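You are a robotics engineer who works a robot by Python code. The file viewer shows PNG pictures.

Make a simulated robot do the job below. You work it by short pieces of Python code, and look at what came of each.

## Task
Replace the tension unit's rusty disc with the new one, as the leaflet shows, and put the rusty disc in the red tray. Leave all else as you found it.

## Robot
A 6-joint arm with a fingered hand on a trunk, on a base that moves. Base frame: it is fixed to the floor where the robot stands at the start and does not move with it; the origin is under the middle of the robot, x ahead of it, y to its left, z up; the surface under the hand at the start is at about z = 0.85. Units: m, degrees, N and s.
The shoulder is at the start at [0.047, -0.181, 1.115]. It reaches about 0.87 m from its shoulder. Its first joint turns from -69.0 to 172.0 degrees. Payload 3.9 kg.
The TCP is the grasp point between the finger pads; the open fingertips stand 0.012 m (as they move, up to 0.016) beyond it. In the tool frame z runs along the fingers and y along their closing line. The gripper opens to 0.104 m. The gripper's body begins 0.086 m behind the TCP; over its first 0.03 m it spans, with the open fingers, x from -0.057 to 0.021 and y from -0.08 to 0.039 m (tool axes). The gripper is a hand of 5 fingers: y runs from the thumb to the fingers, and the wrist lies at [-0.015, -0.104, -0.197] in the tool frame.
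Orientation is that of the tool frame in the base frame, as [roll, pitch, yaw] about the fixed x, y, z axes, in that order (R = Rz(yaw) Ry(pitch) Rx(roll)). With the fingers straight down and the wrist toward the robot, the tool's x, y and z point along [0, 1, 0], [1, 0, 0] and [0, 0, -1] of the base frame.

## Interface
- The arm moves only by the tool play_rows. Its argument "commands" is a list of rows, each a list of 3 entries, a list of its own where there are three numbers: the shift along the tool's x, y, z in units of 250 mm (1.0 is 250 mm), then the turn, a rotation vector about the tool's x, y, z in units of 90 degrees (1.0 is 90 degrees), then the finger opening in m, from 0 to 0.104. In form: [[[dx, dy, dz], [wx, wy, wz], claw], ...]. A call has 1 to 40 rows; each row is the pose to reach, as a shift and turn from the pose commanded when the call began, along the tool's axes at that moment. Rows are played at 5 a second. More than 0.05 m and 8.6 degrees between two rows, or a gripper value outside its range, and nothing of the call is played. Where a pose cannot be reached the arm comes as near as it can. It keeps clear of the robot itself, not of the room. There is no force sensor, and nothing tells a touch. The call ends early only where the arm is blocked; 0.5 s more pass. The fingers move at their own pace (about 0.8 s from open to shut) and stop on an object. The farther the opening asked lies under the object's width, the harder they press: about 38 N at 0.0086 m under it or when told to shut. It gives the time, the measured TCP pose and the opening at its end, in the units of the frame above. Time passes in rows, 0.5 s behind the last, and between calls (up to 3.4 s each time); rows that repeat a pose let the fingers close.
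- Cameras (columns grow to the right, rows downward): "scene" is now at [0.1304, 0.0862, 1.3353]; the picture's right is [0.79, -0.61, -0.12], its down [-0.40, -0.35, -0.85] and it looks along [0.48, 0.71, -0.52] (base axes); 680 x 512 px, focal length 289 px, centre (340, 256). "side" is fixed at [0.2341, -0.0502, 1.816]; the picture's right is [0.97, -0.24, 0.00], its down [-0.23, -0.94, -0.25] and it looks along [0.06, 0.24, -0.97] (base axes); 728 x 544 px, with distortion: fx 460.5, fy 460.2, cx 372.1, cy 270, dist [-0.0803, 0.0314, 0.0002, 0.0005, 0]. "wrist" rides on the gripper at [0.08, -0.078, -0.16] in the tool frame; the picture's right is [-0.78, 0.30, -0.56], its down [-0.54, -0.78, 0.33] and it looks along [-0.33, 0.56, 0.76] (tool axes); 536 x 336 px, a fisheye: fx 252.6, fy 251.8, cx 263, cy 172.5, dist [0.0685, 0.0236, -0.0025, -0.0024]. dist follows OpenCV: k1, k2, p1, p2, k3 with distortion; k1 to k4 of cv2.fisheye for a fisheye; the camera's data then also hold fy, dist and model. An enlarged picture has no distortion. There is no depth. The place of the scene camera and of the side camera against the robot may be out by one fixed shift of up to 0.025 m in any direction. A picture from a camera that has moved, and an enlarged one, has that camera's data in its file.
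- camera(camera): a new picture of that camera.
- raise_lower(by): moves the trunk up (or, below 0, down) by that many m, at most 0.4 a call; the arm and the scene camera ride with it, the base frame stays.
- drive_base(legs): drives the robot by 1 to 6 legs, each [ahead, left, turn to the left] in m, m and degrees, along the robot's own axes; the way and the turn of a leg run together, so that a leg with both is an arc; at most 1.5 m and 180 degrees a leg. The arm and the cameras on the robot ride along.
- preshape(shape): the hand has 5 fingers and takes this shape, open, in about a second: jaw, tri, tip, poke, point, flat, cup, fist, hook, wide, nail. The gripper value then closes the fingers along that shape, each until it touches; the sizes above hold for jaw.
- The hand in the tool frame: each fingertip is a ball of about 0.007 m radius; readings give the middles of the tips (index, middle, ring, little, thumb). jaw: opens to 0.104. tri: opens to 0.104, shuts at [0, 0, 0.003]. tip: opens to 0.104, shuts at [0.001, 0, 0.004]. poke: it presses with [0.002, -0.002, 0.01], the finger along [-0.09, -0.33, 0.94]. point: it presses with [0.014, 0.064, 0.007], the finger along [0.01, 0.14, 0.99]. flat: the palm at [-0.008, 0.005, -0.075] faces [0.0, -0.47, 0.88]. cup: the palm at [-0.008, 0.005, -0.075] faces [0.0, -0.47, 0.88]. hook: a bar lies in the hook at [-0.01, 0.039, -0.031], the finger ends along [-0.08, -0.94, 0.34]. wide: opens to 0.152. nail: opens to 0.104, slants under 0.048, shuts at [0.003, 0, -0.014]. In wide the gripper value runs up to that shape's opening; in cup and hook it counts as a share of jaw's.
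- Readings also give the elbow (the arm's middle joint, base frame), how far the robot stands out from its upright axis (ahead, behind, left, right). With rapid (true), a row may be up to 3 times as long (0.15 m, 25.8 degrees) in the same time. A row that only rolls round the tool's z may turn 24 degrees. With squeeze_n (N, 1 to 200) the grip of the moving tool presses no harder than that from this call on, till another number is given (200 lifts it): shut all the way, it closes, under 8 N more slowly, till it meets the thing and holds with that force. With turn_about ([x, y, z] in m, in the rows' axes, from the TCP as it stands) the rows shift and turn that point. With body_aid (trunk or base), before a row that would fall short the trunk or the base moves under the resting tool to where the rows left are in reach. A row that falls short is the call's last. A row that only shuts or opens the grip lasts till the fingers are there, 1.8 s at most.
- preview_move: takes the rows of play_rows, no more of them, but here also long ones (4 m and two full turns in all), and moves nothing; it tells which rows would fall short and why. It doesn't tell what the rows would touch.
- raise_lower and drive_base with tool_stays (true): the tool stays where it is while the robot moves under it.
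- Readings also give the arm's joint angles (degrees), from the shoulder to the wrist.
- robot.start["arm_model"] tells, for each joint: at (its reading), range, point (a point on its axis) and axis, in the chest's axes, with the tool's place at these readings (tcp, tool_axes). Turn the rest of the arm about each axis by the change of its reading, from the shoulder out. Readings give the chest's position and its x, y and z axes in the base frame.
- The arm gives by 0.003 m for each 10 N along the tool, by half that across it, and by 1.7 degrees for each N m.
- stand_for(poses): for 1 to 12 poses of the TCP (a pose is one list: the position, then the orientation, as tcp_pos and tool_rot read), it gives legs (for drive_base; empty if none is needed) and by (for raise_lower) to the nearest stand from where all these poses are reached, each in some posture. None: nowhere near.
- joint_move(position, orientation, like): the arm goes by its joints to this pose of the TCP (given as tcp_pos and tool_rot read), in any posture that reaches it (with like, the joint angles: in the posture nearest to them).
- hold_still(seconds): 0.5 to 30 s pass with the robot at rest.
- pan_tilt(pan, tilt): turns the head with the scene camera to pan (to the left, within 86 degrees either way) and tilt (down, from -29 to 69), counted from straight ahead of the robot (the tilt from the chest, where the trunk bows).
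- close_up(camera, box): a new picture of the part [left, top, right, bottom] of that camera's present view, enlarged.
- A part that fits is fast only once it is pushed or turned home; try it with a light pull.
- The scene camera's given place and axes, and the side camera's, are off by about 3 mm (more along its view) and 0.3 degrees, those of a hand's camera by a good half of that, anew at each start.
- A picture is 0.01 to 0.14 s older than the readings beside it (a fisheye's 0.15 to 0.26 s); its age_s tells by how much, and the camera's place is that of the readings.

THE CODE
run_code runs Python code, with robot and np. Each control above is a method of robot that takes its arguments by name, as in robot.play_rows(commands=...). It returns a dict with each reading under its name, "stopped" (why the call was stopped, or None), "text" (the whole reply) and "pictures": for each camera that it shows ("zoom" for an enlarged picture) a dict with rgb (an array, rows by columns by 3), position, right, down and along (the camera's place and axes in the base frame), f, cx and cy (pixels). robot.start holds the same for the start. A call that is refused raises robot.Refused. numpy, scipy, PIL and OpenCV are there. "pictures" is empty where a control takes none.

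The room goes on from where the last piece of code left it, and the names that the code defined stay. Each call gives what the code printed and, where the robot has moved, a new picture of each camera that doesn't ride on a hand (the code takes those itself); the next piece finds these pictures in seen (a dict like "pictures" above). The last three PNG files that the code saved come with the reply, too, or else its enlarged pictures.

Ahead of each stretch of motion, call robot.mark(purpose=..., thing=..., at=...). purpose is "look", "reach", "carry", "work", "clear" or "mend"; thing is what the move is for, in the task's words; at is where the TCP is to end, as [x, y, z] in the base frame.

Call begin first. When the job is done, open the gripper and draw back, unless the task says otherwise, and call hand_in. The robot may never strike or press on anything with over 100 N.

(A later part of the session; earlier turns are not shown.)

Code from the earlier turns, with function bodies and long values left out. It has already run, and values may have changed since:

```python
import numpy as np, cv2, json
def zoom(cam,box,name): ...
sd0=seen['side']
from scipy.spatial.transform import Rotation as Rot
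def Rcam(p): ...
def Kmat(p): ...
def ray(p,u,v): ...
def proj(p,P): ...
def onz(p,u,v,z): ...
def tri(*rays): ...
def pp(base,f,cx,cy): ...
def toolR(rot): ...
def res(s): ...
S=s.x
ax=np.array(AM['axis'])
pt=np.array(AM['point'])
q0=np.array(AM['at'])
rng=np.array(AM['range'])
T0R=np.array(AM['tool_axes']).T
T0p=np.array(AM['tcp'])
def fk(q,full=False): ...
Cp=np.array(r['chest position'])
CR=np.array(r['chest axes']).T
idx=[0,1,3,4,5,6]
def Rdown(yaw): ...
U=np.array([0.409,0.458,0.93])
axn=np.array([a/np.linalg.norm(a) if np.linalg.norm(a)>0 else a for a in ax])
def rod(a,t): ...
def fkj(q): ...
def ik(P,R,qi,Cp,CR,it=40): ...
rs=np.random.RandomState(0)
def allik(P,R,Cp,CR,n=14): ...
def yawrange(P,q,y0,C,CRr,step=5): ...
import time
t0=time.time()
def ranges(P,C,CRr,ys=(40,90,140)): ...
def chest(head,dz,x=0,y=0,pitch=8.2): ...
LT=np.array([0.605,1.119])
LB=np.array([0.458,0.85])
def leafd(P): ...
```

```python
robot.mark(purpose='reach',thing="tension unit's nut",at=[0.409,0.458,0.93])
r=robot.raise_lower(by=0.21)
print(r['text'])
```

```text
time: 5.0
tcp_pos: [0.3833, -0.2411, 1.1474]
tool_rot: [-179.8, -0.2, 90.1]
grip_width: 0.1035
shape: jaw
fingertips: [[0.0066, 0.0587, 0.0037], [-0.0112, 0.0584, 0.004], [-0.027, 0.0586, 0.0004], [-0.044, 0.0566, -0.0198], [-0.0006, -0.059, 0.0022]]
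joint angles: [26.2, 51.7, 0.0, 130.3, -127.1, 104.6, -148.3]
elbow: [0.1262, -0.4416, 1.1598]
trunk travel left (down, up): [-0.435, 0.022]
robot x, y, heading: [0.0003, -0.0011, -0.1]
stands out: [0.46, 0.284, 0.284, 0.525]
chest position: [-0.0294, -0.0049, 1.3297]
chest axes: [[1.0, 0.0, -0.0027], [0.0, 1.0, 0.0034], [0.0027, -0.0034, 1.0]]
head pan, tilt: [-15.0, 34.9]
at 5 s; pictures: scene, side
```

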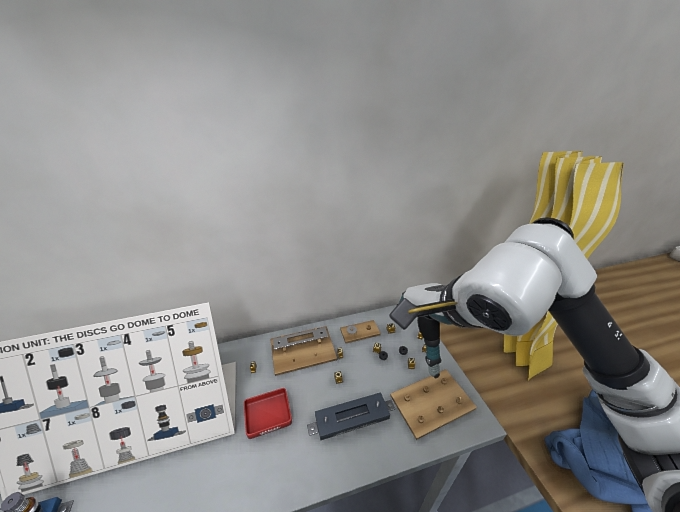

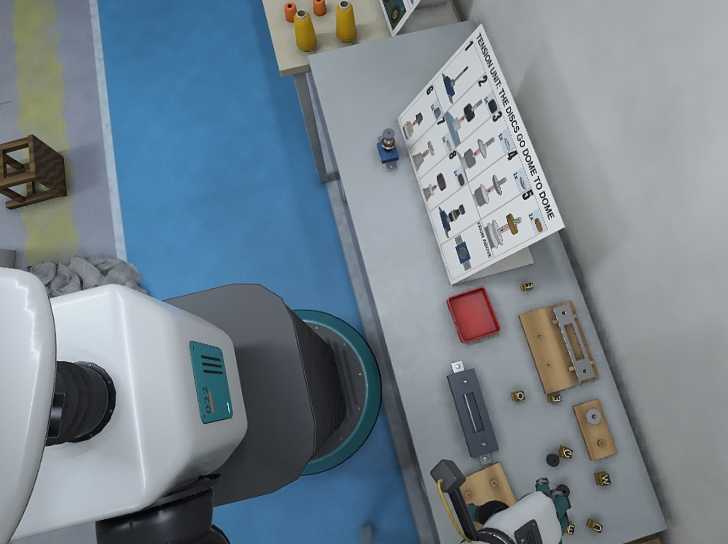

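```python
Cp1=np.array(r['chest position']);CR1=np.array(r['chest axes']).T
def chest(head,x=0,y=0):
    Rz=Rot.from_euler('z',head,degrees=True).as_matrix()
    return Rz@Cp1+[x,y,0],Rz@CR1
qn=np.array(r['joint angles'])
p,R_=fk(qn);print(CR1@p+Cp1,r['tcp_pos'])
for head in (66,70,74):
    C,CRr=chest(head)
    q,e=ik(U,Rdown(head+90),[40,20,0,90,40,-90,20.],C,CRr); print(head,yawrange(U,q,head+90,C,CRr))
    print([ [y for y in range(30,240,15) if ik(P,Rdown(y),[40,20,0,90,40,-90,20.],C,CRr)[1]<1e-3] for P in ([0.35,0.38,0.857],[0.35,0.30,0.857],[0.35,0.22,0.857],[0.35,0.55,0.857])])
C,CRr=chest(70)
handpts=np.array([[0,0,0],[0,0.074,0],[0,-0.068,0],[-0.058,0.07,0],[0.1,-0.1,-0.16],[-0.015,-0.104,-0.197]])
for tgt,yw in (([0.409,0.458,1.04],90),([0.409,0.458,1.04],60),([0.409,0.458,1.04],140),([0.39,0.44,1.1],140)):
    for qe in allik(np.array(tgt),Rdown(yw),C,CRr):
        print(tgt,yw,qe.round(0))
        if qe[5]>0: continue
        dev=0;cl=9;zs=[]
        p0=CRr@fk(qn)[0]+C
        for t in np.linspace(0,1,21):
            p,R_=fk(qn+t*(qe-qn));p=CRr@p+C;R_=CRr@R_
            dd=np.array(tgt)-p0;s_=np.clip((p-p0)@dd/(dd@dd),0,1);dev=max(dev,np.linalg.norm(p-p0-s_*dd))
            cl=min(cl,min(leafd(p+R_@h) for h in handpts));zs.append(p.round(2))
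        print('  dev',dev,'clear',cl,zs[::4])
```

```text
[ 0.3816 -0.2386  1.1491] [0.3833, -0.2411, 1.1474]
66 [(51, [58.0, -14.0, 20.0, -40.0, -97.0, 119.0]), (251, [61.0, 5.0, 28.0, 39.0, -95.0, -98.0])]
[[30, 45, 60, 75, 90, 105, 120, 135, 150, 165, 180, 195, 210, 225], [30, 45, 60, 75, 90, 105, 120, 135, 150, 165, 180, 195, 210, 225], [45, 60, 75, 90, 105, 120, 135, 150, 165, 180, 195, 210, 225], [120, 135, 150, 165, 180, 195]]
70 [(40, [63.0, -10.0, 12.0, -33.0, -99.0, 131.0]), (260, [65.0, 9.0, 21.0, 39.0, -97.0, -107.0])]
[[30, 45, 60, 75, 90, 105, 120, 135, 150, 165, 180, 195, 210, 225], [45, 60, 75, 90, 105, 120, 135, 150, 165, 180, 195, 210, 225], [45, 60, 75, 90, 105, 120, 135, 150, 165, 180, 195, 210, 225], [105, 120, 135, 150, 165, 180, 195, 210]]
74 [(34, [60.0, -6.0, 19.0, -29.0, -105.0, 134.0]), (264, [57.0, 13.0, 35.0, 43.0, -104.0, -105.0])]
[[30, 45, 60, 75, 90, 105, 120, 135, 150, 165, 180, 195, 210, 225], [45, 60, 75, 90, 105, 120, 135, 150, 165, 180, 195, 210, 225], [45, 60, 75, 90, 105, 120, 135, 150, 165, 180, 195, 210, 225], [105, 120, 135, 150, 165, 180, 195, 210]]
[0.409, 0.458, 1.04] 90 [  41.  -13.    0.   73.  -46. -100.   63.]
  dev 0.38101432393636114 clear 0.037220966822566974 [array([0.35, 0.28, 1.15]), array([0.26, 0.41, 1.3 ]), array([0.35, 0.42, 1.48]), array([0.53, 0.42, 1.44]), array([0.57, 0.45, 1.22]), array([0.41, 0.46, 1.04])]
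[0.409, 0.458, 1.04] 60 [  51.  -12.    0.   53.  -46. -112.   94.]
  dev 0.4033038697515504 clear 0.018620699855367455 [array([0.35, 0.28, 1.15]), array([0.28, 0.42, 1.32]), array([0.41, 0.45, 1.49]), array([0.59, 0.45, 1.41]), array([0.59, 0.47, 1.19]), array([0.41, 0.46, 1.04])]
[0.409, 0.458, 1.04] 140 [ 33.  -6.   0.  93. -18. -91.  16.]
  dev 0.37949001971324564 clear 0.04076264463728365 [array([0.35, 0.28, 1.15]), array([0.22, 0.37, 1.3 ]), array([0.29, 0.37, 1.49]), array([0.5 , 0.37, 1.48]), array([0.57, 0.43, 1.25]), array([0.41, 0.46, 1.04])]
[0.39, 0.44, 1.1] 140 [  37.   -9.    0.  101.  -22. -102.   12.]
  dev 0.40274244371110834 clear 0.08244687180870147 [array([0.35, 0.28, 1.15]), array([0.21, 0.37, 1.31]), array([0.28, 0.34, 1.52]), array([0.49, 0.33, 1.51]), array([0.56, 0.4 , 1.29]), array([0.39, 0.44, 1.1 ])]
at 5 s; pictures: none, as the robot has not moved
```

```python
C,CRr=chest(0)
for P in ([0.36,-0.26,1.08],[0.38,-0.2,1.1],[0.36,-0.3,1.1],[0.4,-0.25,1.14],[0.45,-0.22,1.14],[0.5,-0.2,1.16],[0.33,-0.28,1.05]):
    for yw in (40,60,80,100):
        q,e=ik(P,Rdown(yw),[40,-6,0,100,-20,-100,20.],C,CRr)
        if e<1e-3:
            dev=0;p0=CRr@fk(qn)[0]+C;xm=0
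            for t in np.linspace(0,1,21):
                p,R_=fk(qn+t*(q-qn));p=CRr@p+C
                dd=np.array(P)-p0;s_=np.clip((p-p0)@dd/(dd@dd),0,1);dev=max(dev,np.linalg.norm(p-p0-s_*dd));xm=max(xm,p[0])
            print(P,yw,q.round(0),round(dev,2),round(xm,2))
def rows_to(P0,R0,poses):
    out=[]
    for P,R,g in poses:
        out.append([list(map(float,R0.T@(np.array(P)-P0)/0.25)),list(map(float,Rot.from_matrix(R0.T@R).as_rotvec()/(np.pi/2))),float(g)])
    return out
pv=robot.preview_move(commands=rows_to(np.array(r['tcp_pos']),toolR(r['tool_rot']),[([0.5,-0.22,1.05],Rdown(60),0.104)]))
print(pv['text'])
```

```text
[0.36, -0.26, 1.08] 40 [  16.  -16.    0.  131.  -47. -111.   19.] 0.38 0.41
[0.36, -0.26, 1.08] 60 [  14.   -8.    0.  138.  -28. -115.    9.] 0.39 0.4
[0.45, -0.22, 1.14] 40 [  34.  -20.    0.  112.  -52. -112.   22.] 0.41 0.47
[0.45, -0.22, 1.14] 60 [  33.  -16.    0.  119.  -37. -114.    7.] 0.42 0.47
[0.5, -0.2, 1.16] 40 [  42.  -20.    0.  100.  -51. -111.   28.] 0.41 0.52
[0.5, -0.2, 1.16] 60 [  41.  -17.    0.  108.  -38. -111.   12.] 0.42 0.52
[0.33, -0.28, 1.05] 40 [   7.  -11.    0.  137.  -40. -110.   23.] 0.37 0.4
[0.33, -0.28, 1.05] 60 [   3.   -0.    0.  143.  -19. -112.   17.] 0.37 0.4
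would fall short: row 1 (row 1: joint 4 at its end (1 is at the shoulder); short by 0.058 m and 12.0 degrees; the last pose is in reach with the trunk moved by -0.1 m; with body_aid the robot looks for a place from which the rows are in reach)
fingertips at the last pose, as now bent (base frame): [[0.554, -0.242, 1.05], [0.546, -0.258, 1.049], [0.537, -0.272, 1.053], [0.528, -0.284, 1.072], [0.449, -0.189, 1.051]]
at 5 s; pictures: scene, side
```

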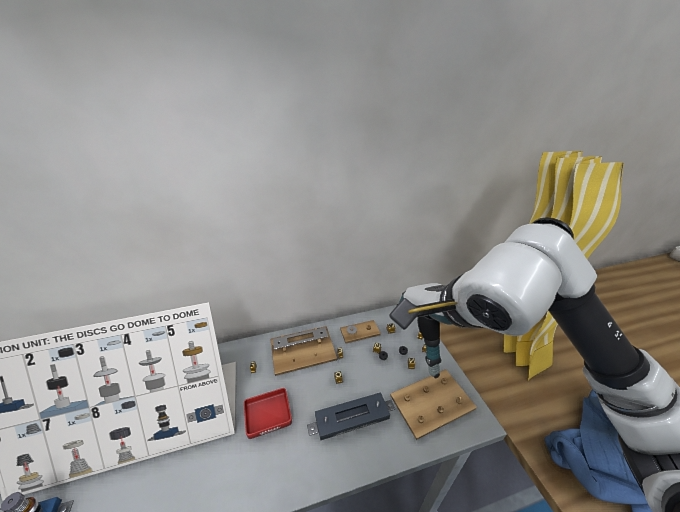

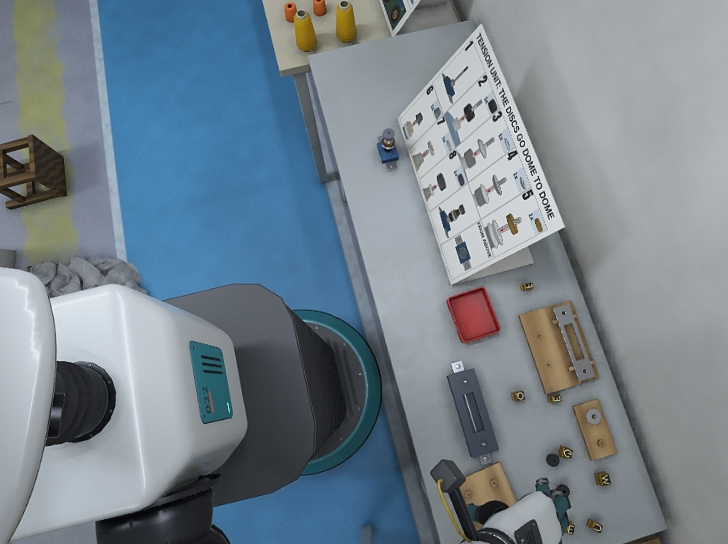

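```python
P=[0.41,-0.25,1.11];q,e=ik(P,Rdown(45),[40,-6,0,100,-20,-100,20.],C,CRr);print(q,e)
try:
    r=robot.joint_move(position=P,orientation=[180,0,45],like=[float(x) for x in q]);print(r['text'])
except robot.Refused as ex: print('refused',ex)
```

```text
[  25.8526  -14.6984    0.      123.6228  -44.2269 -113.213    16.8224] 2.0044288891249898e-06
refused it found no way there; nothing moved
at 5 s; pictures: scene, side
```

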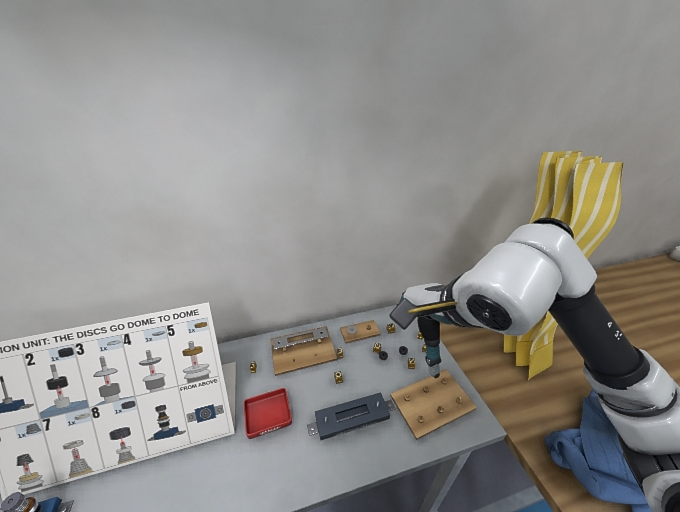

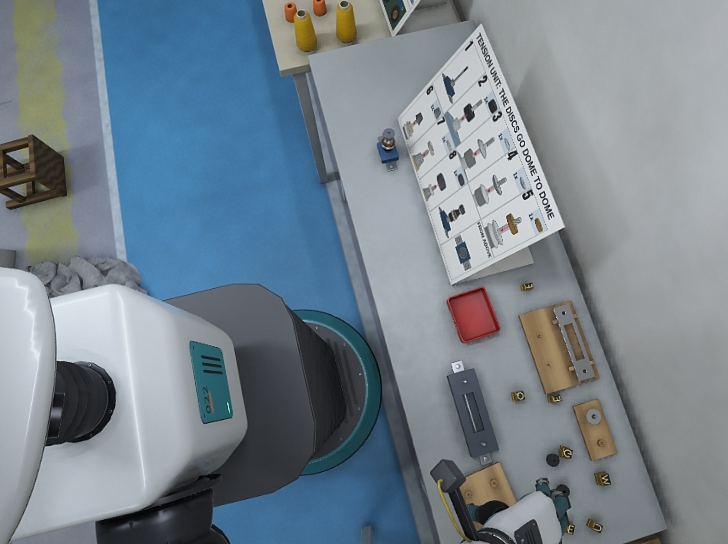

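```python
from scipy.optimize import minimize
def legdev(qa,qb,C,CRr,n=13):
    ps=np.array([CRr@fkj(qa+t*(qb-qa))[0]+C for t in np.linspace(0,1,n)])
    dd=ps[-1]-ps[0];s_=np.clip((ps-ps[0])@dd/(dd@dd),0,1)
    return np.linalg.norm(ps-ps[0]-s_[:,None]*dd,axis=1).max(),ps
qe=np.array([38,-8,0,85,-35,-95,40.])
def cost(x):
    qm=np.zeros(7);qm[idx]=x
    d1,p1=legdev(qn,qm,C,CRr);d2,p2=legdev(qm,qe,C,CRr)
    L=np.linalg.norm(np.diff(p1,axis=0),axis=1).sum()+np.linalg.norm(np.diff(p2,axis=0),axis=1).sum()
    return L+50*max(0,d1-0.15)+50*max(0,np.hypot(*p1[-1,:2])-0.56)+50*max(0,1.22-p1[-1,2])+0.002*np.abs(qm-qe).sum()+0.1*max(0,qm[5]+45)+50*max(0,1.12-p1[:,2].min())
best=None
for x0 in ([30,10,110,-50,-45,-20],[10,0,100,-40,-50,-10],[20,20,120,-20,-45,0]):
    s=minimize(cost,x0,method='Powell',bounds=[(rng[i,0]+8,rng[i,1]-8) for i in idx],options=dict(maxfev=1500))
    qm=np.zeros(7);qm[idx]=s.x;d1,p1=legdev(qn,qm,C,CRr)
    p,R_,PP,A=fkj(qm)
    print(s.fun,qm.round(0),d1,p1[::3].round(2).tolist(),'toolz',(CRr@R_)[:,2],'elbow',CRr@PP[2]+C,'wrist',CRr@PP[4]+C)
    if best is None or s.fun<best[0]: best=(s.fun,qm)
```

```text
1.9924201308342306 [ 16. 107.   0. 131. -35. -45.  40.] 0.14781615517950727 [[0.38, -0.24, 1.15], [0.39, -0.15, 1.25], [0.38, -0.12, 1.41], [0.39, -0.19, 1.55], [0.41, -0.29, 1.61]] toolz [ 0.6754 -0.475   0.564 ] elbow [ 0.0099 -0.4984  1.4335] wrist [ 0.2286 -0.2886  1.4845]
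1.9360791816010121 [ 86. -14.   0.  90. -41. -45.  40.] 0.15000002692383552 [[0.38, -0.24, 1.15], [0.43, -0.07, 1.4], [0.38, -0.15, 1.67], [0.42, -0.27, 1.76], [0.52, -0.2, 1.77]] toolz [ 0.9824 -0.0633  0.1753] elbow [ 0.3311 -0.101   1.3401] wrist [ 0.3506 -0.1488  1.6425]
1.9395673405649498 [-36. 112.   0. 130. -39. -45. -10.] 0.14540604138550414 [[0.38, -0.24, 1.15], [0.36, -0.16, 1.16], [0.37, -0.12, 1.23], [0.44, -0.16, 1.27], [0.49, -0.27, 1.23]] toolz [ 0.9351 -0.1323  0.3287] elbow [ 0.108  -0.4884  1.4145] wrist [ 0.27   -0.283   1.2541]
at 5 s; pictures: none, as the robot has not moved
```

```python
from scipy.spatial.transform import Slerp
def detJ(q):
    p,Rr,PP,A=fkj(q);return np.linalg.det(np.vstack([np.cross(A,p-PP).T,A.T]))
print(detJ(qn),detJ(qe))
def follow(qa,Pe,Re,C,CRr,n=12):
    p,R_=fkj(qa)[:2];p=CRr@p+C;R_=CRr@R_
    sl=Slerp([0,1],Rot.from_matrix([R_,Re]));q=qa.copy();qs=[q]
    for t in np.linspace(0,1,n+1)[1:]:
        q2,e=ik(p+t*(Pe-p),sl(t).as_matrix(),q,C,CRr,12)
        if e>1e-3 or np.abs(q2-q).max()>22: return None
        q=q2;qs.append(q)
    return np.array(qs)
Pe=np.array([0.54,-0.235,1.04]);Re=Rdown(30)
qe,e=ik(Pe,Re,qe,C,CRr);print(qe,e)
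res_=[];t0=time.time()
while time.time()-t0<40:
    qm=np.zeros(7);qm[idx]=[rs.uniform(-40,50),rs.uniform(-15,110),rs.uniform(70,135),rs.uniform(-100,30),rs.uniform(-90,-20),rs.uniform(-110,60)]
    if np.sign(detJ(qm))!=np.sign(detJ(qe)) or abs(detJ(qm))<0.3*abs(detJ(qe)): continue
    p=CRr@fkj(qm)[0]+C
    if np.hypot(*p[:2])>0.6 or p[2]<1.18: continue
    d1,p1=legdev(qn,qm,C,CRr,9)
    if d1>0.17 or p1[:,2].min()<1.11: continue
    qs=follow(qm,Pe,Re,C,CRr)
    if qs is None or np.abs(qs[-1]-qe).max()>3: continue
    L=np.linalg.norm(np.diff(p1,axis=0),axis=1).sum()+np.linalg.norm(p-Pe)
    res_.append((L+0.001*(np.abs(qm-qn).sum()+np.abs(np.diff(qs,axis=0)).sum()),qm,d1,p1))
res_.sort(key=lambda x:x[0]);print(len(res_))
for c,qm,d1,p1 in res_[:6]:
    p,R_,PP,A=fkj(qm);print(round(c,2),qm.round(0),round(d1,3),p1[::2].round(2).tolist(),'z',(CRr@R_)[:,2].round(2),'elb',(CRr@PP[2]+C).round(2),'wr',(CRr@PP[4]+C).round(2))
```

```text
0.010520555437143779 -0.039018329324597
[ 34.2276 -12.6319   0.      86.3559 -44.3057 -98.8667  49.5792] 1.7578247587522066e-08
2
1.73 [-25.  43.   0. 107. -94. -77. -40.] 0.159 [[0.38, -0.24, 1.15], [0.44, -0.14, 1.18], [0.47, -0.16, 1.25], [0.44, -0.31, 1.27], [0.3, -0.46, 1.21]] z [ 0.01 -0.38  0.92] elb [-0.07 -0.41  1.1 ] wr [ 0.22 -0.32  1.06]
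1.83 [-29.  48.   0. 115. -83. -83. -61.] 0.167 [[0.38, -0.24, 1.15], [0.43, -0.13, 1.18], [0.45, -0.15, 1.27], [0.42, -0.3, 1.3], [0.29, -0.47, 1.23]] z [ 0.11 -0.37  0.92] elb [-0.07 -0.43  1.12] wr [ 0.21 -0.32  1.09]
at 5 s; pictures: none, as the robot has not moved
```

```python
C7,CR7=chest(71)
Ph=np.array([0.385,0.450,1.04]);yh=100
qe,e=ik(Ph,Rdown(yh),qe,C7,CR7);print(qe,e)
def pathclear(qa,qb,C,CRr,fn,n=13):
    m=9
    for t in np.linspace(0,1,n):
        p,R_,_,_=fkj(qa+t*(qb-qa));p=CRr@p+C;R_=CRr@R_
        m=min(m,min(fn(p+R_@h) for h in handpts))
    return m
def bodyd(P): 
    return np.hypot(P[0]-0.0,P[1])-0.2
def cost(x,show=False):
    qm=np.zeros(7);qm[idx]=x
    d1,p1=legdev(qn,qm,C,CRr,9);d2,p2=legdev(qm,qe,C7,CR7,9)
    L=np.linalg.norm(np.diff(p1,axis=0),axis=1).sum()+np.linalg.norm(np.diff(p2,axis=0),axis=1).sum()
    cl=pathclear(qm,qe,C7,CR7,leafd,9); cb=min(pathclear(qn,qm,C,CRr,bodyd,5),pathclear(qm,qe,C,CRr,bodyd,5))
    if show: print(qm.round(0),L,d1,d2,cl,cb,p1[::2].round(2).tolist(),p2[::2].round(2).tolist())
    return L+0.002*(np.abs(qm-qn).sum()+np.abs(qm-qe).sum())+30*(max(0,d1-0.15)+max(0,d2-0.15)+max(0,np.hypot(*p1[-1,:2])-0.6)+max(0,1.24-p1[-1,2])+max(0,1.12-p1[:,2].min())+max(0,0.08-cl)+max(0,0.08-cb)+max(0,1.03-p2[:,2].min()))
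best=None
for x0 in ((qn+qe)[idx]/2,[0,30,110,-80,0,-40],[-10,60,120,-60,-20,-20]):
    s=minimize(cost,x0,method='Nelder-Mead',options=dict(maxfev=900,initial_simplex=np.array([x0]+[np.array(x0)+20*np.eye(6)[i] for i in range(6)],float)))
    print(s.fun);cost(s.x,True)
    if best is None or s.fun<best[0]: best=(s.fun,s.x)
```

```text
[ 36.0479 -14.6714   0.      82.283  -46.3646 -98.1632  52.4252] 9.660027212968015e-06
2.0902443616132187
[  11.  -23.    0.   97. -111.   23.  -33.] 0.7747981934403032 0.06775448162564261 0.10996534513551966 0.07973780436819215 0.11445646760627998 [[0.38, -0.24, 1.15], [0.44, -0.1, 1.17], [0.49, -0.03, 1.23], [0.54, -0.02, 1.27], [0.58, -0.02, 1.24]] [[0.21, 0.54, 1.24], [0.34, 0.53, 1.23], [0.41, 0.5, 1.17], [0.43, 0.48, 1.09], [0.39, 0.45, 1.04]]
2.0397347135327233
[   7.  -21.    0.  109. -126.    5.   52.] 0.7197761124935205 0.07434822980582449 0.10603147833510645 0.07999999999990028 0.11445646760627998 [[0.38, -0.24, 1.15], [0.45, -0.1, 1.19], [0.51, -0.06, 1.27], [0.54, -0.08, 1.29], [0.55, -0.1, 1.24]] [[0.28, 0.49, 1.24], [0.36, 0.47, 1.25], [0.42, 0.46, 1.19], [0.43, 0.46, 1.1], [0.39, 0.45, 1.04]]
2.0303979148655387
[  14.  -20.    0.   99. -127.    3.   17.] 0.7450720924957779 0.07162217682236974 0.10796699497186807 0.08000277082700866 0.11445646760627998 [[0.38, -0.24, 1.15], [0.47, -0.11, 1.19], [0.53, -0.06, 1.27], [0.57, -0.08, 1.3], [0.59, -0.1, 1.25]] [[0.28, 0.53, 1.25], [0.37, 0.5, 1.25], [0.43, 0.47, 1.19], [0.44, 0.46, 1.11], [0.39, 0.45, 1.04]]
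at 5 s; pictures: none, as the robot has not moved
```

```python
def cost2(x):
    qm=np.zeros(7);qm[idx]=x
    return cost(x)+0.3*max(0,-8-x[1])+300*max(0,0.004-abs(detJ(qm)))
best=None
for x0 in ([14,-8,105,-120,0,10],[10,-5,110,-100,-20,-20],[5,0,115,-110,20,-30]):
    s=minimize(cost2,x0,method='Nelder-Mead',options=dict(maxfev=700,initial_simplex=np.array([x0]+[np.array(x0)+12*np.eye(6)[i] for i in range(6)],float)))
    print(s.fun);cost(s.x,True)
    if best is None or s.fun<best[0]: best=(s.fun,s.x)
qm=np.zeros(7);qm[idx]=best[1]
p,R_,PP,A=fkj(qm);Pm=CRr@p+C;Rm=CRr@R_
print(Pm,Rm,detJ(qm),PP@CRr.T+C)
if best[0]<2.6:
  try:
    r=robot.joint_move(position=[float(x) for x in Pm],orientation=[float(x) for x in Rot.from_matrix(Rm).as_euler('xyz',degrees=True)],like=[float(x) for x in qm]);print(r['text'])
  except robot.Refused as ex: print('refused',ex)
```

```text
2.1673229523022783
[  34.   -8.    0.  100. -127.  -18.   52.] 0.9504027118111131 0.11724076301697953 0.10066302561081417 0.08023077732141719 0.11445646760627998 [[0.38, -0.24, 1.15], [0.49, -0.12, 1.25], [0.54, -0.11, 1.39], [0.56, -0.17, 1.46], [0.57, -0.2, 1.44]] [[0.37, 0.47, 1.44], [0.44, 0.45, 1.38], [0.48, 0.45, 1.28], [0.46, 0.46, 1.15], [0.39, 0.45, 1.04]]
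2.147496855384224
[  32.   -8.    0.  102. -127.   -5.   52.] 0.9302106232874312 0.09821738076377291 0.1144144686779652 0.07998780657175524 0.11445646760627998 [[0.38, -0.24, 1.15], [0.48, -0.12, 1.24], [0.53, -0.1, 1.37], [0.56, -0.14, 1.44], [0.58, -0.16, 1.43]] [[0.34, 0.49, 1.43], [0.42, 0.47, 1.4], [0.47, 0.46, 1.29], [0.46, 0.46, 1.16], [0.39, 0.45, 1.04]]
2.178638374850058
[  31.   -8.    0.  103. -127.   15.   -1.] 0.9606644399267248 0.08498171390547986 0.1411787645397364 0.07997072058381624 0.11445646760627998 [[0.38, -0.24, 1.15], [0.47, -0.12, 1.22], [0.52, -0.07, 1.32], [0.56, -0.08, 1.4], [0.58, -0.11, 1.43]] [[0.29, 0.52, 1.43], [0.39, 0.49, 1.41], [0.46, 0.47, 1.31], [0.46, 0.47, 1.16], [0.39, 0.45, 1.04]]
[ 0.5779 -0.1614  1.4348] [[ 0.6968  0.2392  0.6761]
 [ 0.3879  0.6673 -0.6359]
 [-0.6033  0.7054  0.3721]] -0.005931616641749352 [[ 0.0091 -0.1128  1.3305]
 [ 0.0091 -0.1825  1.3305]
 [ 0.2075 -0.1365  1.068 ]
 [ 0.2978 -0.1354  1.1142]
 [ 0.409  -0.1114  1.2968]
 [ 0.4466 -0.1173  1.3365]]
refused it found no way there; nothing moved
at 5 s; pictures: scene, side
```

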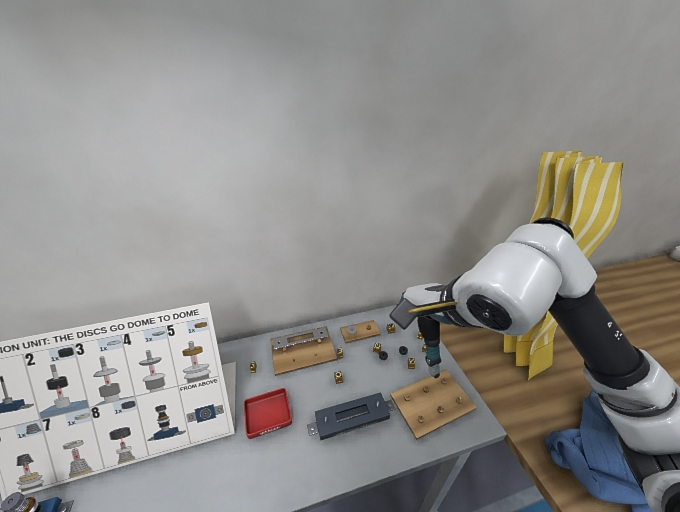

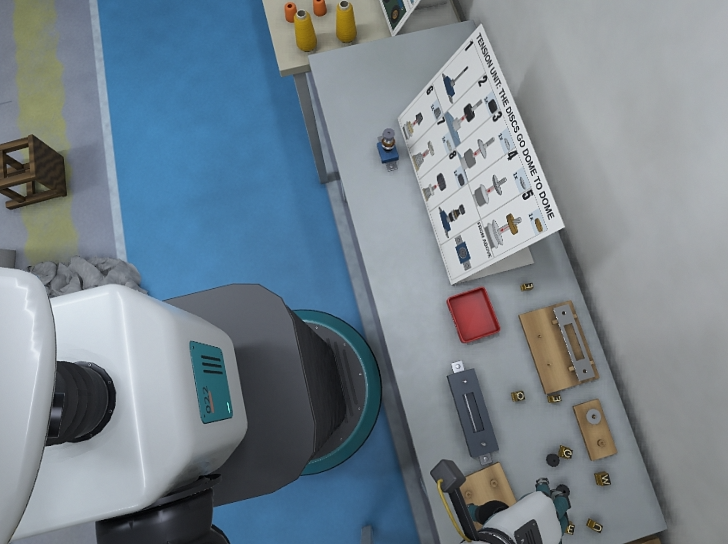

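```python
t0=time.time()
for P,yw in (([0.565,-0.237,0.93],90),([0.565,-0.237,0.93],40),([0.565,-0.237,0.93],0),([0.565,-0.237,0.93],130),([0.565,-0.237,0.93],160),([0.54,-0.235,1.04],30),([0.5,-0.35,0.93],0),([0.5,-0.35,0.93],-20),([0.5,-0.35,0.93],90),([0.5,-0.35,0.93],160),([0.5,-0.35,1.04],60),([0.5,-0.35,1.04],100)):
    s=robot.stand_for(poses=[P+[180,0,yw]])
    print(P,yw,s['legs'],s['by'],[q.round(0).tolist() for q in allik(np.array(P),Rdown(yw),C,CRr)],round(time.time()-t0,1))
```

```text
[0.565, -0.237, 0.93] 90 [] 0.0 [[24.0, 1.0, 0.0, 89.0, 1.0, -75.0, -0.0]] 0.4
[0.565, -0.237, 0.93] 40 [] 0.0 [[28.0, -9.0, 0.0, 75.0, -37.0, -80.0, 51.0]] 0.9
[0.565, -0.237, 0.93] 0 [[0.075, 0.0, 0.0]] 0.0 [[41.0, -11.0, 0.0, 52.0, -45.0, -96.0, 93.0]] 1.4
[0.565, -0.237, 0.93] 130 [] -0.1 [[30.0, 11.0, 0.0, 82.0, 34.0, -83.0, -38.0]] 1.9
[0.565, -0.237, 0.93] 160 [[0.075, -0.075, 0.0]] 0.0 [[40.0, 13.0, 0.0, 66.0, 46.0, -95.0, -69.0]] 2.6
[0.54, -0.235, 1.04] 30 [] 0.0 [[34.0, -13.0, 0.0, 86.0, -44.0, -99.0, 50.0]] 3.1
[0.5, -0.35, 0.93] 0 [] 0.0 [[28.0, 2.0, 0.0, 75.0, -36.0, -100.0, 82.0]] 3.5
[0.5, -0.35, 0.93] -20 [[0.075, 0.0, 0.0]] 0.0 [[35.0, 2.0, 0.0, 63.0, -35.0, -108.0, 101.0]] 3.9
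[0.5, -0.35, 0.93] 90 [] 0.0 [[12.0, 23.0, 0.0, 101.0, 22.0, -75.0, 4.0]] 4.4
[0.5, -0.35, 0.93] 160 [[0.075, 0.0, 0.0]] 0.0 [[31.0, 30.0, 0.0, 74.0, 63.0, -97.0, -70.0]] 5.1
[0.5, -0.35, 1.04] 60 [] 0.0 [[23.0, 40.0, 0.0, 104.0, -158.0, 93.0, -147.0], [23.0, 15.0, 0.0, 108.0, -3.0, -98.0, 27.0]] 5.5
[0.5, -0.35, 1.04] 100 [] 0.0 [[19.0, 33.0, 0.0, 110.0, 37.0, -88.0, 3.0]] 6.0
at 5 s; pictures: scene, side
```

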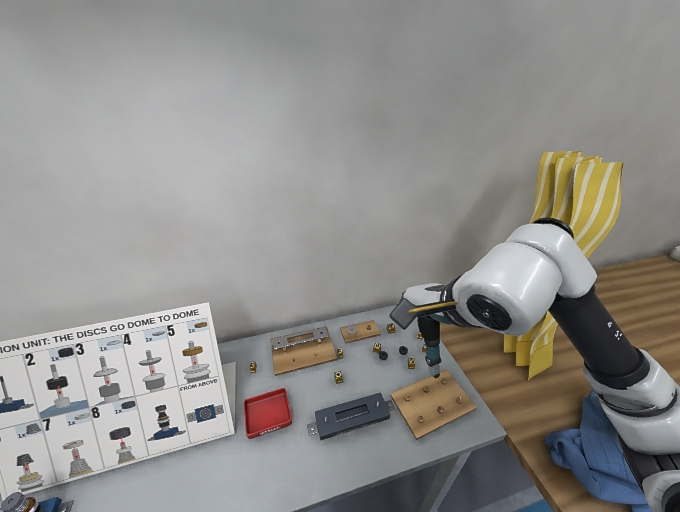

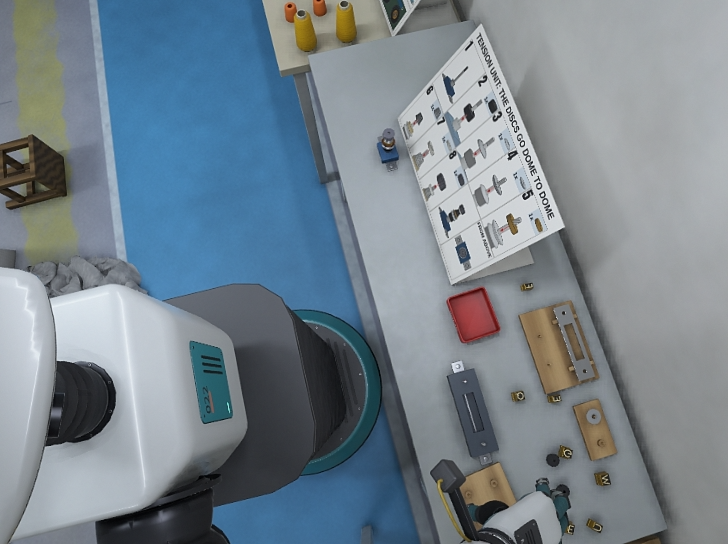

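```python
cands=[];t0=time.time()
while time.time()-t0<45:
    qm=np.zeros(7);qm[idx]=[rs.uniform(-10,55),rs.uniform(-5,60),rs.uniform(70,130),rs.uniform(-135,-20),rs.uniform(-75,35),rs.uniform(-120,60)]
    if abs(detJ(qm))<0.008: continue
    p=CRr@fkj(qm)[0]+C
    if np.hypot(*p[:2])>0.63 or p[2]<1.24: continue
    d1,p1=legdev(qn,qm,C,CRr,7)
    if d1>0.16 or p1[:,2].min()<1.12 or p1[:,0].max()>0.62: continue
    d2,p2=legdev(qm,qe,C7,CR7,7)
    if d2>0.16 or p2[:,2].min()<1.03: continue
    cl=pathclear(qm,qe,C7,CR7,leafd,9)
    if cl<0.055: continue
    L=np.linalg.norm(np.diff(p1,axis=0),axis=1).sum()+np.linalg.norm(np.diff(p2,axis=0),axis=1).sum()
    cands.append((L+0.002*(np.abs(qm-qn).sum()+np.abs(qm-qe).sum())+2*(d1+d2)-3*cl,qm,d1,d2,cl,p))
cands.sort(key=lambda x:x[0]);print(len(cands))
for c in cands[:15]: print(round(c[0],2),c[1].round(0),np.round(c[2:5],3),c[5].round(2),round(detJ(c[1]),4))
```

```text
482
2.27 [  17.   -5.    0.   93. -129.  -28.   19.] [0.131 0.094 0.07 ] [ 0.57 -0.24  1.25] -0.0192
2.29 [  19.   -3.    0.  100. -116.   23.    4.] [0.07  0.152 0.07 ] [ 0.61 -0.1   1.26] 0.0094
2.31 [  21.   -5.    0.  105. -112.   27.   21.] [0.07  0.154 0.072] [ 0.58 -0.08  1.31] 0.01
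2.32 [  10.   -4.    0.   99. -134.  -12.  -68.] [0.077 0.149 0.068] [ 0.55 -0.16  1.26] -0.0103
2.33 [  20.    5.    0.   99. -101.   22.   46.] [0.088 0.148 0.063] [ 0.61 -0.13  1.26] 0.01
2.33 [  22.   -0.    0.   88. -133.  -19.  -78.] [0.077 0.151 0.067] [ 0.6  -0.19  1.3 ] -0.0155
2.34 [  23.    2.    0.   97. -130.  -23.   56.] [0.122 0.104 0.068] [ 0.57 -0.25  1.33] -0.0161
2.34 [  31.   -2.    0.   99. -134.   -8.   51.] [0.094 0.118 0.076] [ 0.59 -0.19  1.41] -0.0081
2.34 [  21.    0.    0.  100. -114.  -15.   41.] [0.138 0.098 0.068] [ 0.58 -0.24  1.32] -0.0105
2.35 [  16.   -4.    0.  101. -130.  -16.  -17.] [0.118 0.118 0.07 ] [ 0.54 -0.21  1.32] -0.0117
2.35 [   7.   -4.    0.  104. -129.  -15.  -29.] [0.121 0.121 0.067] [ 0.52 -0.21  1.26] -0.0107
2.36 [  11.    6.    0.  100. -124.  -14.   22.] [0.136 0.11  0.058] [ 0.56 -0.25  1.24] -0.011
2.36 [ 25.   3.   0.  94. -77.  30.  37.] [0.099 0.142 0.064] [ 0.61 -0.11  1.31] 0.0185
2.36 [ 22.  -3.   0. 103. -92.  34.  20.] [0.08  0.155 0.07 ] [ 0.57 -0.07  1.33] 0.0157
2.36 [ -6.  -4.   0. 127. -84.  33.  52.] [0.076 0.136 0.064] [ 0.43 -0.07  1.26] 0.0083
at 5 s; pictures: none, as the robot has not moved
```

```python
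def jm(q,C,CRr):
    p,R_=fkj(q)[:2];Pm=CRr@p+C;Rm=CRr@R_
    return robot.joint_move(position=[float(x) for x in Pm],orientation=[float(x) for x in Rot.from_matrix(Rm).as_euler('xyz',degrees=True)],like=[float(x) for x in q])
for c in [c for c in cands if c[1][5]<-14][:25]:
    try:
        r=jm(c[1],C,CRr);print(c[1].round(0));print(r['text']);break
    except robot.Refused as ex: print('refused',c[1].round(0),ex)
```

```text
refused [  17.   -5.    0.   93. -129.  -28.   19.] it found no way there; nothing moved
refused [  22.   -0.    0.   88. -133.  -19.  -78.] it found no way there; nothing moved
refused [  23.    2.    0.   97. -130.  -23.   56.] it found no way there; nothing moved
refused [  21.    0.    0.  100. -114.  -15.   41.] it found no way there; nothing moved
refused [  16.   -4.    0.  101. -130.  -16.  -17.] it found no way there; nothing moved
refused [   7.   -4.    0.  104. -129.  -15.  -29.] it found no way there; nothing moved
refused [  11.    6.    0.  100. -124.  -14.   22.] it found no way there; nothing moved
refused [  23.   -0.    0.   94. -126.  -37.   29.] it found no way there; nothing moved
refused [  17.   -2.    0.   96. -126.  -22.  -68.] it found no way there; nothing moved
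refused [  36.   -5.    0.   81. -133.  -35.  -47.] it found no way there; nothing moved
refused [  11.   -3.    0.  101. -125.  -24.  -27.] it found no way there; nothing moved
refused [  24.   -1.    0.   76. -131.  -53.  -39.] it found no way there; nothing moved
refused [  20.    4.    0.   89. -131.  -29.  -65.] it found no way there; nothing moved
refused [  22.    2.    0.   87. -123.  -31.  -72.] it found no way there; nothing moved
refused [  28.    1.    0.  100. -118.  -15.   35.] it found no way there; nothing moved
refused [  19.   -0.    0.   98. -127.  -21.  -41.] it found no way there; nothing moved
refused [  29.   -2.    0.   83. -133.  -53.   12.] it found no way there; nothing moved
refused [  25.   -2.    0.   84. -122.  -45.  -53.] it found no way there; nothing moved
refused [  20.   -4.    0.  102. -118.  -22.   -8.] it found no way there; nothing moved
refused [  24.   -4.    0.   93. -106.  -18.  -91.] it found no way there; nothing moved
refused [  15.    2.    0.  101. -129.  -21.  -27.] it found no way there; nothing moved
refused [  27.   -2.    0.  100. -117.  -28.   30.] it found no way there; nothing moved
refused [  26.   -0.    0.   92. -134.  -34.  -18.] it found no way there; nothing moved
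refused [  16.   -3.    0.   85. -127.  -54.  -99.] it found no way there; nothing moved
refused [  10.   -1.    0.   96. -116.  -25. -118.] it found no way there; nothing moved
at 5 s; pictures: scene, side
```

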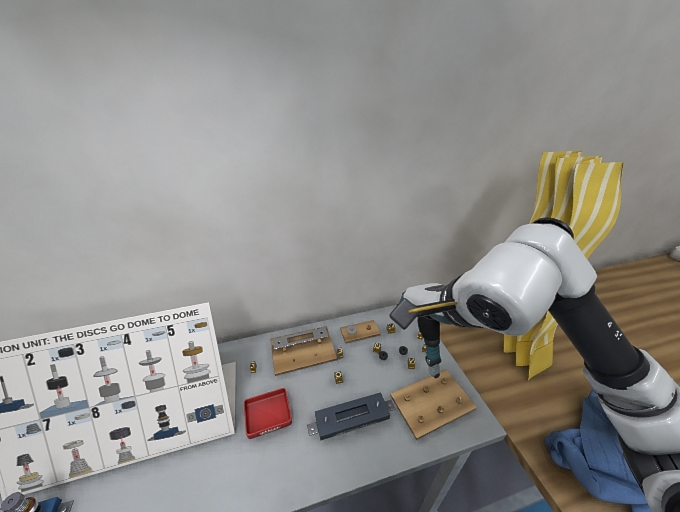

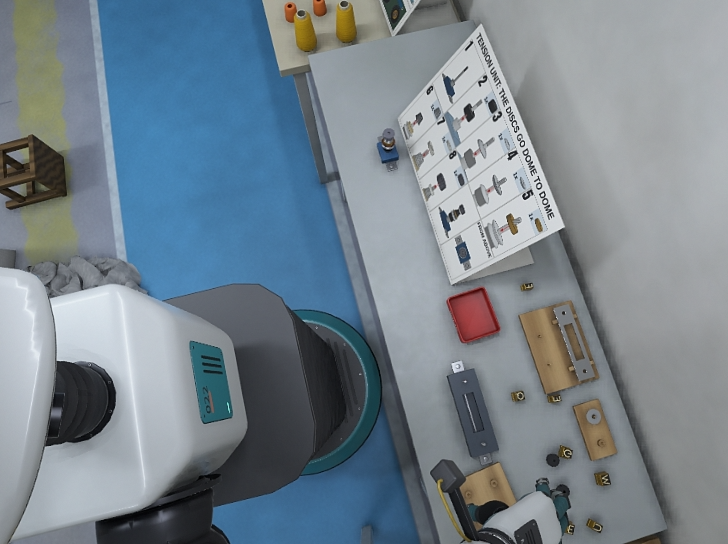

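```python
def jpath(qs,C,CRr,n):
    out=[]
    for qa,qb in zip(qs[:-1],qs[1:]):
        for t in np.linspace(0,1,n+1)[1:]:
            p,R_=fkj(qa+t*(qb-qa))[:2];out.append((CRr@p+C,CRr@R_,0.104))
    return out
P0=CRr@fkj(qn)[0]+C;R0=CRr@fkj(qn)[1]
for qm in ([17,-5,0,93,-129,-28,19.],[23,2,0,97,-130,-23,56.],[25,15,0,100,-100,-25,-30.]):
    pv=robot.preview_move(commands=rows_to(P0,R0,jpath([qn,np.array(qm),qe],C,CRr,20)))
    print(qm,pv['text'],'\n')
```

```text
[17, -5, 0, 93, -129, -28, 19.0] would fall short: row 15, 16, 17, 18, 19, 20, 21, 22, 23, 24, 25, 26, 27, 28, 29, 30, 31, 32, 33, 34, 35, 36, 37, 38, 39, 40 (row 15: joint 5 at its end (1 is at the shoulder); short by 0.008 m and 183.0 degrees; another posture of the arm reaches the last pose; with body_aid the robot looks for a place from which the rows are in reach)
fingertips at the last pose, as now bent (base frame): [[0.586, -0.266, 1.039], [0.572, -0.275, 1.038], [0.557, -0.283, 1.042], [0.543, -0.289, 1.061], [0.524, -0.166, 1.039]] 

[23, 2, 0, 97, -130, -23, 56.0] would fall short: row 14, 15, 16, 17, 18, 19, 20, 21, 22, 23, 24, 25, 26, 27, 28, 29, 30, 31, 32, 33, 34, 35, 36, 37, 38, 39, 40 (row 14: joint 5 at its end (1 is at the shoulder); short by 0.008 m and 194.0 degrees; another posture of the arm reaches the last pose; with body_aid the robot looks for a place from which the rows are in reach)
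fingertips at the last pose, as now bent (base frame): [[0.586, -0.266, 1.039], [0.572, -0.275, 1.038], [0.557, -0.283, 1.042], [0.543, -0.289, 1.061], [0.524, -0.166, 1.039]] 

[25, 15, 0, 100, -100, -25, -30.0] would fall short: row 17, 18, 19, 20, 21, 22, 23, 24, 25, 26, 27, 28, 29, 30, 31, 32, 33, 34, 35, 36, 37, 38, 39, 40 (row 17: joint 5 at its end (1 is at the shoulder); short by 0.016 m and 208.0 degrees; another posture of the arm reaches the last pose; with body_aid the robot looks for a place from which the rows are in reach)
fingertips at the last pose, as now bent (base frame): [[0.586, -0.266, 1.039], [0.572, -0.275, 1.038], [0.557, -0.283, 1.042], [0.543, -0.289, 1.061], [0.524, -0.166, 1.039]]
at 5 s; pictures: scene, side
```

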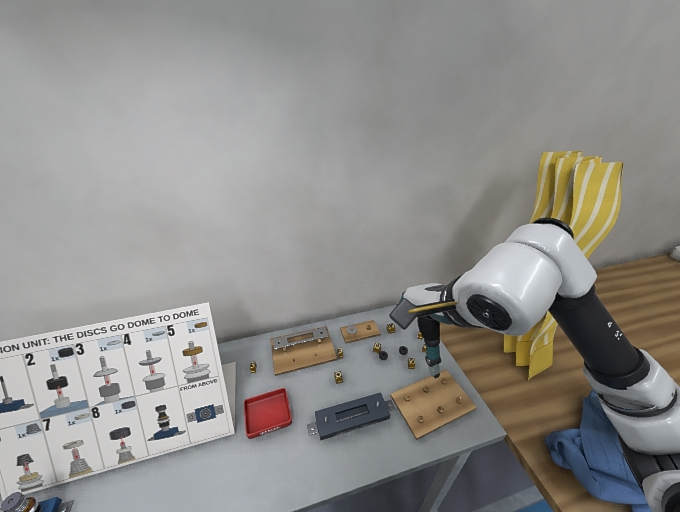

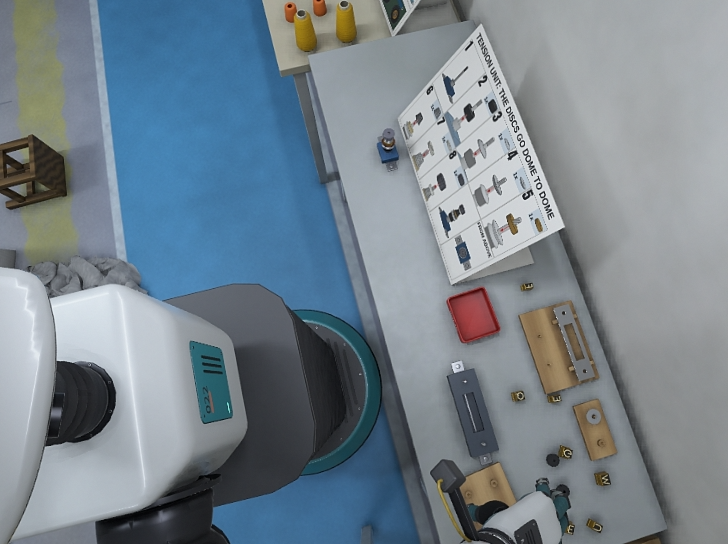

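```python
from scipy.interpolate import PchipInterpolator
def spath(qs,ts,C,CRr,n,g=0.104):
    f=PchipInterpolator(ts,np.array(qs));out=[];Q=[]
    for t in np.linspace(ts[0],ts[-1],n+1)[1:]:
        q=f(t);p,R_=fkj(q)[:2];out.append((CRr@p+C,CRr@R_,g));Q.append(q)
    return out,np.array(Q)
for q5,q7 in ((-100,-30),(-115,-60),(-80,-40),(-110,10)):
    qa=np.array([14,10,0,112,q5,28,q7.__float__()]);qb=np.array([16,6,0,106,q5,-28,q7.__float__()])
    po,Q=spath([qn,qa,qb,qe],[0,1,1.5,2.5],C,CRr,40)
    pv=robot.preview_move(commands=rows_to(P0,R0,po))
    print(q5,q7,np.array([p[0] for p in po[::5]]).round(2).tolist(),pv['text'].split('\n')[0],'\n')
```

```text
-100 -30 [[0.39, -0.2, 1.14], [0.42, -0.06, 1.2], [0.47, -0.05, 1.28], [0.52, -0.12, 1.33], [0.53, -0.25, 1.35], [0.49, -0.35, 1.32], [0.47, -0.4, 1.22], [0.5, -0.34, 1.1]] would fall short: row 15, 22, 23, 24, 25, 26, 27, 28, 29, 30, 31, 32, 33, 34, 35, 36, 37, 38, 39, 40 (row 15: joint 5 at its end (1 is at the shoulder); short by 0.014 m and 240.0 degrees; another posture of the arm reaches the last pose; with body_aid the robot looks for a place from which the rows are in reach) 

-115 -60 [[0.39, -0.2, 1.14], [0.43, -0.07, 1.18], [0.49, -0.05, 1.25], [0.53, -0.1, 1.31], [0.51, -0.21, 1.37], [0.46, -0.31, 1.36], [0.44, -0.38, 1.27], [0.49, -0.35, 1.12]] would fall short: row 21, 22, 23, 24, 25, 26, 27, 28, 29, 30, 31, 32, 33, 34, 35, 36, 37, 38, 39, 40 (row 21: joint 5 at its end (1 is at the shoulder); short by 0.016 m and 211.0 degrees; another posture of the arm reaches the last pose; with body_aid the robot looks for a place from which the rows are in reach) 

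-80 -40 [[0.38, -0.19, 1.15], [0.38, -0.04, 1.23], [0.43, -0.05, 1.33], [0.5, -0.14, 1.35], [0.53, -0.28, 1.34], [0.51, -0.38, 1.28], [0.5, -0.4, 1.17], [0.51, -0.33, 1.08]] would fall short: row 14, 22, 23, 24, 25, 26, 27, 28 (row 14: joint 5 at its end (1 is at the shoulder); short by 0.017 m and 255.0 degrees; another posture of the arm reaches the last pose; with body_aid the robot looks for a place from which the rows are in reach) 

-110 10 [[0.39, -0.2, 1.15], [0.45, -0.08, 1.2], [0.5, -0.07, 1.25], [0.55, -0.13, 1.29], [0.54, -0.25, 1.33], [0.49, -0.34, 1.32], [0.47, -0.39, 1.24], [0.51, -0.34, 1.11]] would fall short: row 12, 21, 22, 23, 24, 25, 26, 27, 28, 29, 30, 31, 32, 33, 34, 35, 36, 37, 38, 39, 40 (row 12: joint 5 at its end (1 is at the shoulder); short by 0.01 m and 245.0 degrees; another posture of the arm reaches the last pose; with body_aid the robot looks for a place from which the rows are in reach)
at 5 s; pictures: scene, side
```

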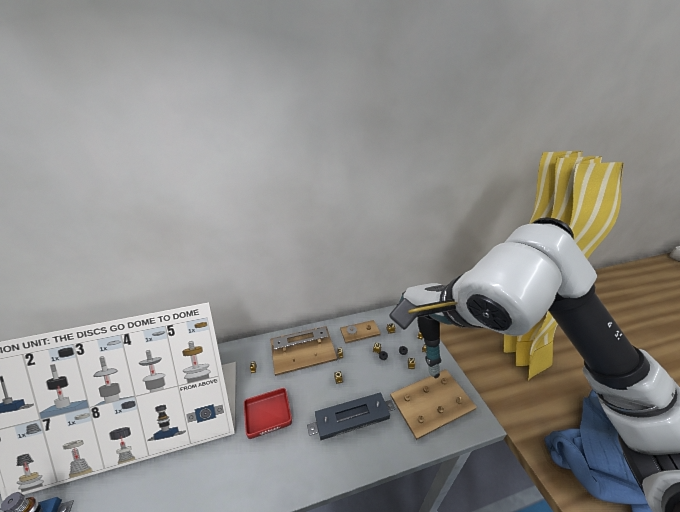

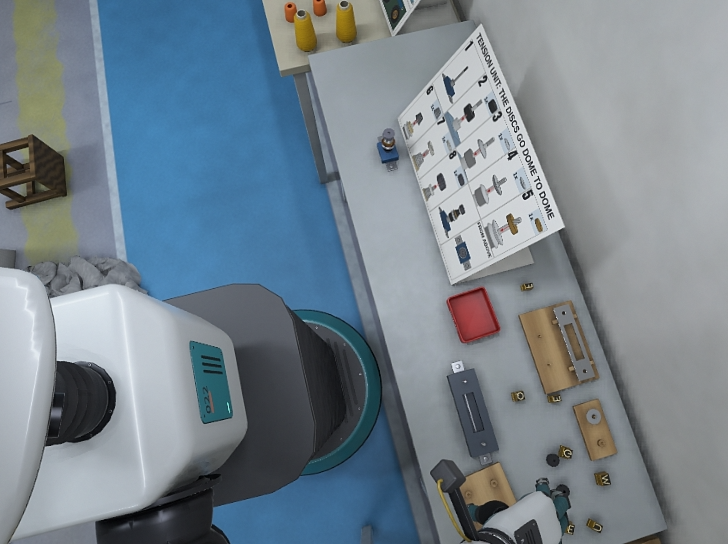

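```python
def rows_to(P0,R0,poses):
    out=[];prev=np.zeros(3)
    for P,R,g in poses:
        v=Rot.from_matrix(R0.T@R).as_rotvec();a=np.linalg.norm(v)
        if a>1e-6:
            v=min([v+k*2*np.pi*v/a for k in(-1,0,1)],key=lambda u:np.linalg.norm(u-prev))
        prev=v
        out.append([list(map(float,R0.T@(np.array(P)-P0)/0.25)),list(map(float,v/(np.pi/2))),float(g)])
    return out
for q5,q7 in ((-100,-30),(-115,-60),(-80,-40),(-110,10),(-90,-130),(-60,-110)):
    qa=np.array([14,10,0,112,q5,28,q7.__float__()]);qb=np.array([16,6,0,106,q5,-28,q7.__float__()])
    po,Q=spath([qn,qa,qb,qe],[0,1,1.5,2.5],C,CRr,40)
    rw=rows_to(P0,R0,po)
    try: t=robot.preview_move(commands=rw)['text'].split('\n')[0]
    except robot.Refused as ex: t=str(ex)
    print(q5,q7,[round(90*np.linalg.norm(x[1])) for x in rw[::3]],t,'\n')
```

```text
-100 -30 [16, 62, 104, 142, 171, 190, 204, 218, 230, 246, 268, 289, 302, 299] would fall short: row 22, 23, 24, 25, 26, 27, 28, 29, 30, 31, 32, 33, 34, 35, 36, 37, 38, 39, 40 (row 22: the arm can't take that pose from this posture; short by 0.026 m and 10.0 degrees; another posture of the arm reaches the last pose; with body_aid the robot looks for a place from which the rows are in reach) 

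-115 -60 [13, 50, 85, 115, 140, 158, 172, 186, 199, 219, 247, 277, 301, 299] would fall short: row 21, 22, 23, 24, 25, 26, 27, 28, 29, 30, 31, 32, 33, 34, 35, 36, 37, 38, 39, 40 (row 21: the arm would meet the robot's body; short by 0.011 m and 3.0 degrees; another posture of the arm reaches the last pose; with body_aid the robot looks for a place from which the rows are in reach) 

-80 -40 [15, 61, 104, 142, 173, 194, 210, 227, 240, 258, 279, 300, 309, 299] would fall short: row 22, 23, 24, 25 (row 22: the arm can't take that pose from this posture; short by 0.03 m and 10.0 degrees; another posture of the arm reaches the last pose; with body_aid the robot looks for a place from which the rows are in reach) 

-110 10 [19, 75, 125, 167, 198, 216, 226, 235, 243, 253, 268, 283, 295, 299] would fall short: row 21, 22, 23, 24, 25, 26, 27, 28, 29, 30, 31, 32, 33, 34, 35, 36, 37, 38, 39, 40 (row 21: the arm would meet the robot's body; short by 0.006 m and 2.0 degrees; another posture of the arm reaches the last pose; with body_aid the robot looks for a place from which the rows are in reach) 

-90 -130 [9, 37, 63, 87, 108, 124, 139, 155, 170, 194, 229, 272, 309, 299] would fall short: row 21, 22 (row 21: joint 6 at its end (1 is at the shoulder); short by 0.005 m and 1.0 degrees; another posture of the arm reaches the last pose; with body_aid the robot looks for a place from which the rows are in reach) 

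-60 -110 [12, 49, 84, 116, 142, 160, 175, 190, 204, 225, 257, 293, 319, 299] every row is in reach
at 5 s; pictures: scene, side
```

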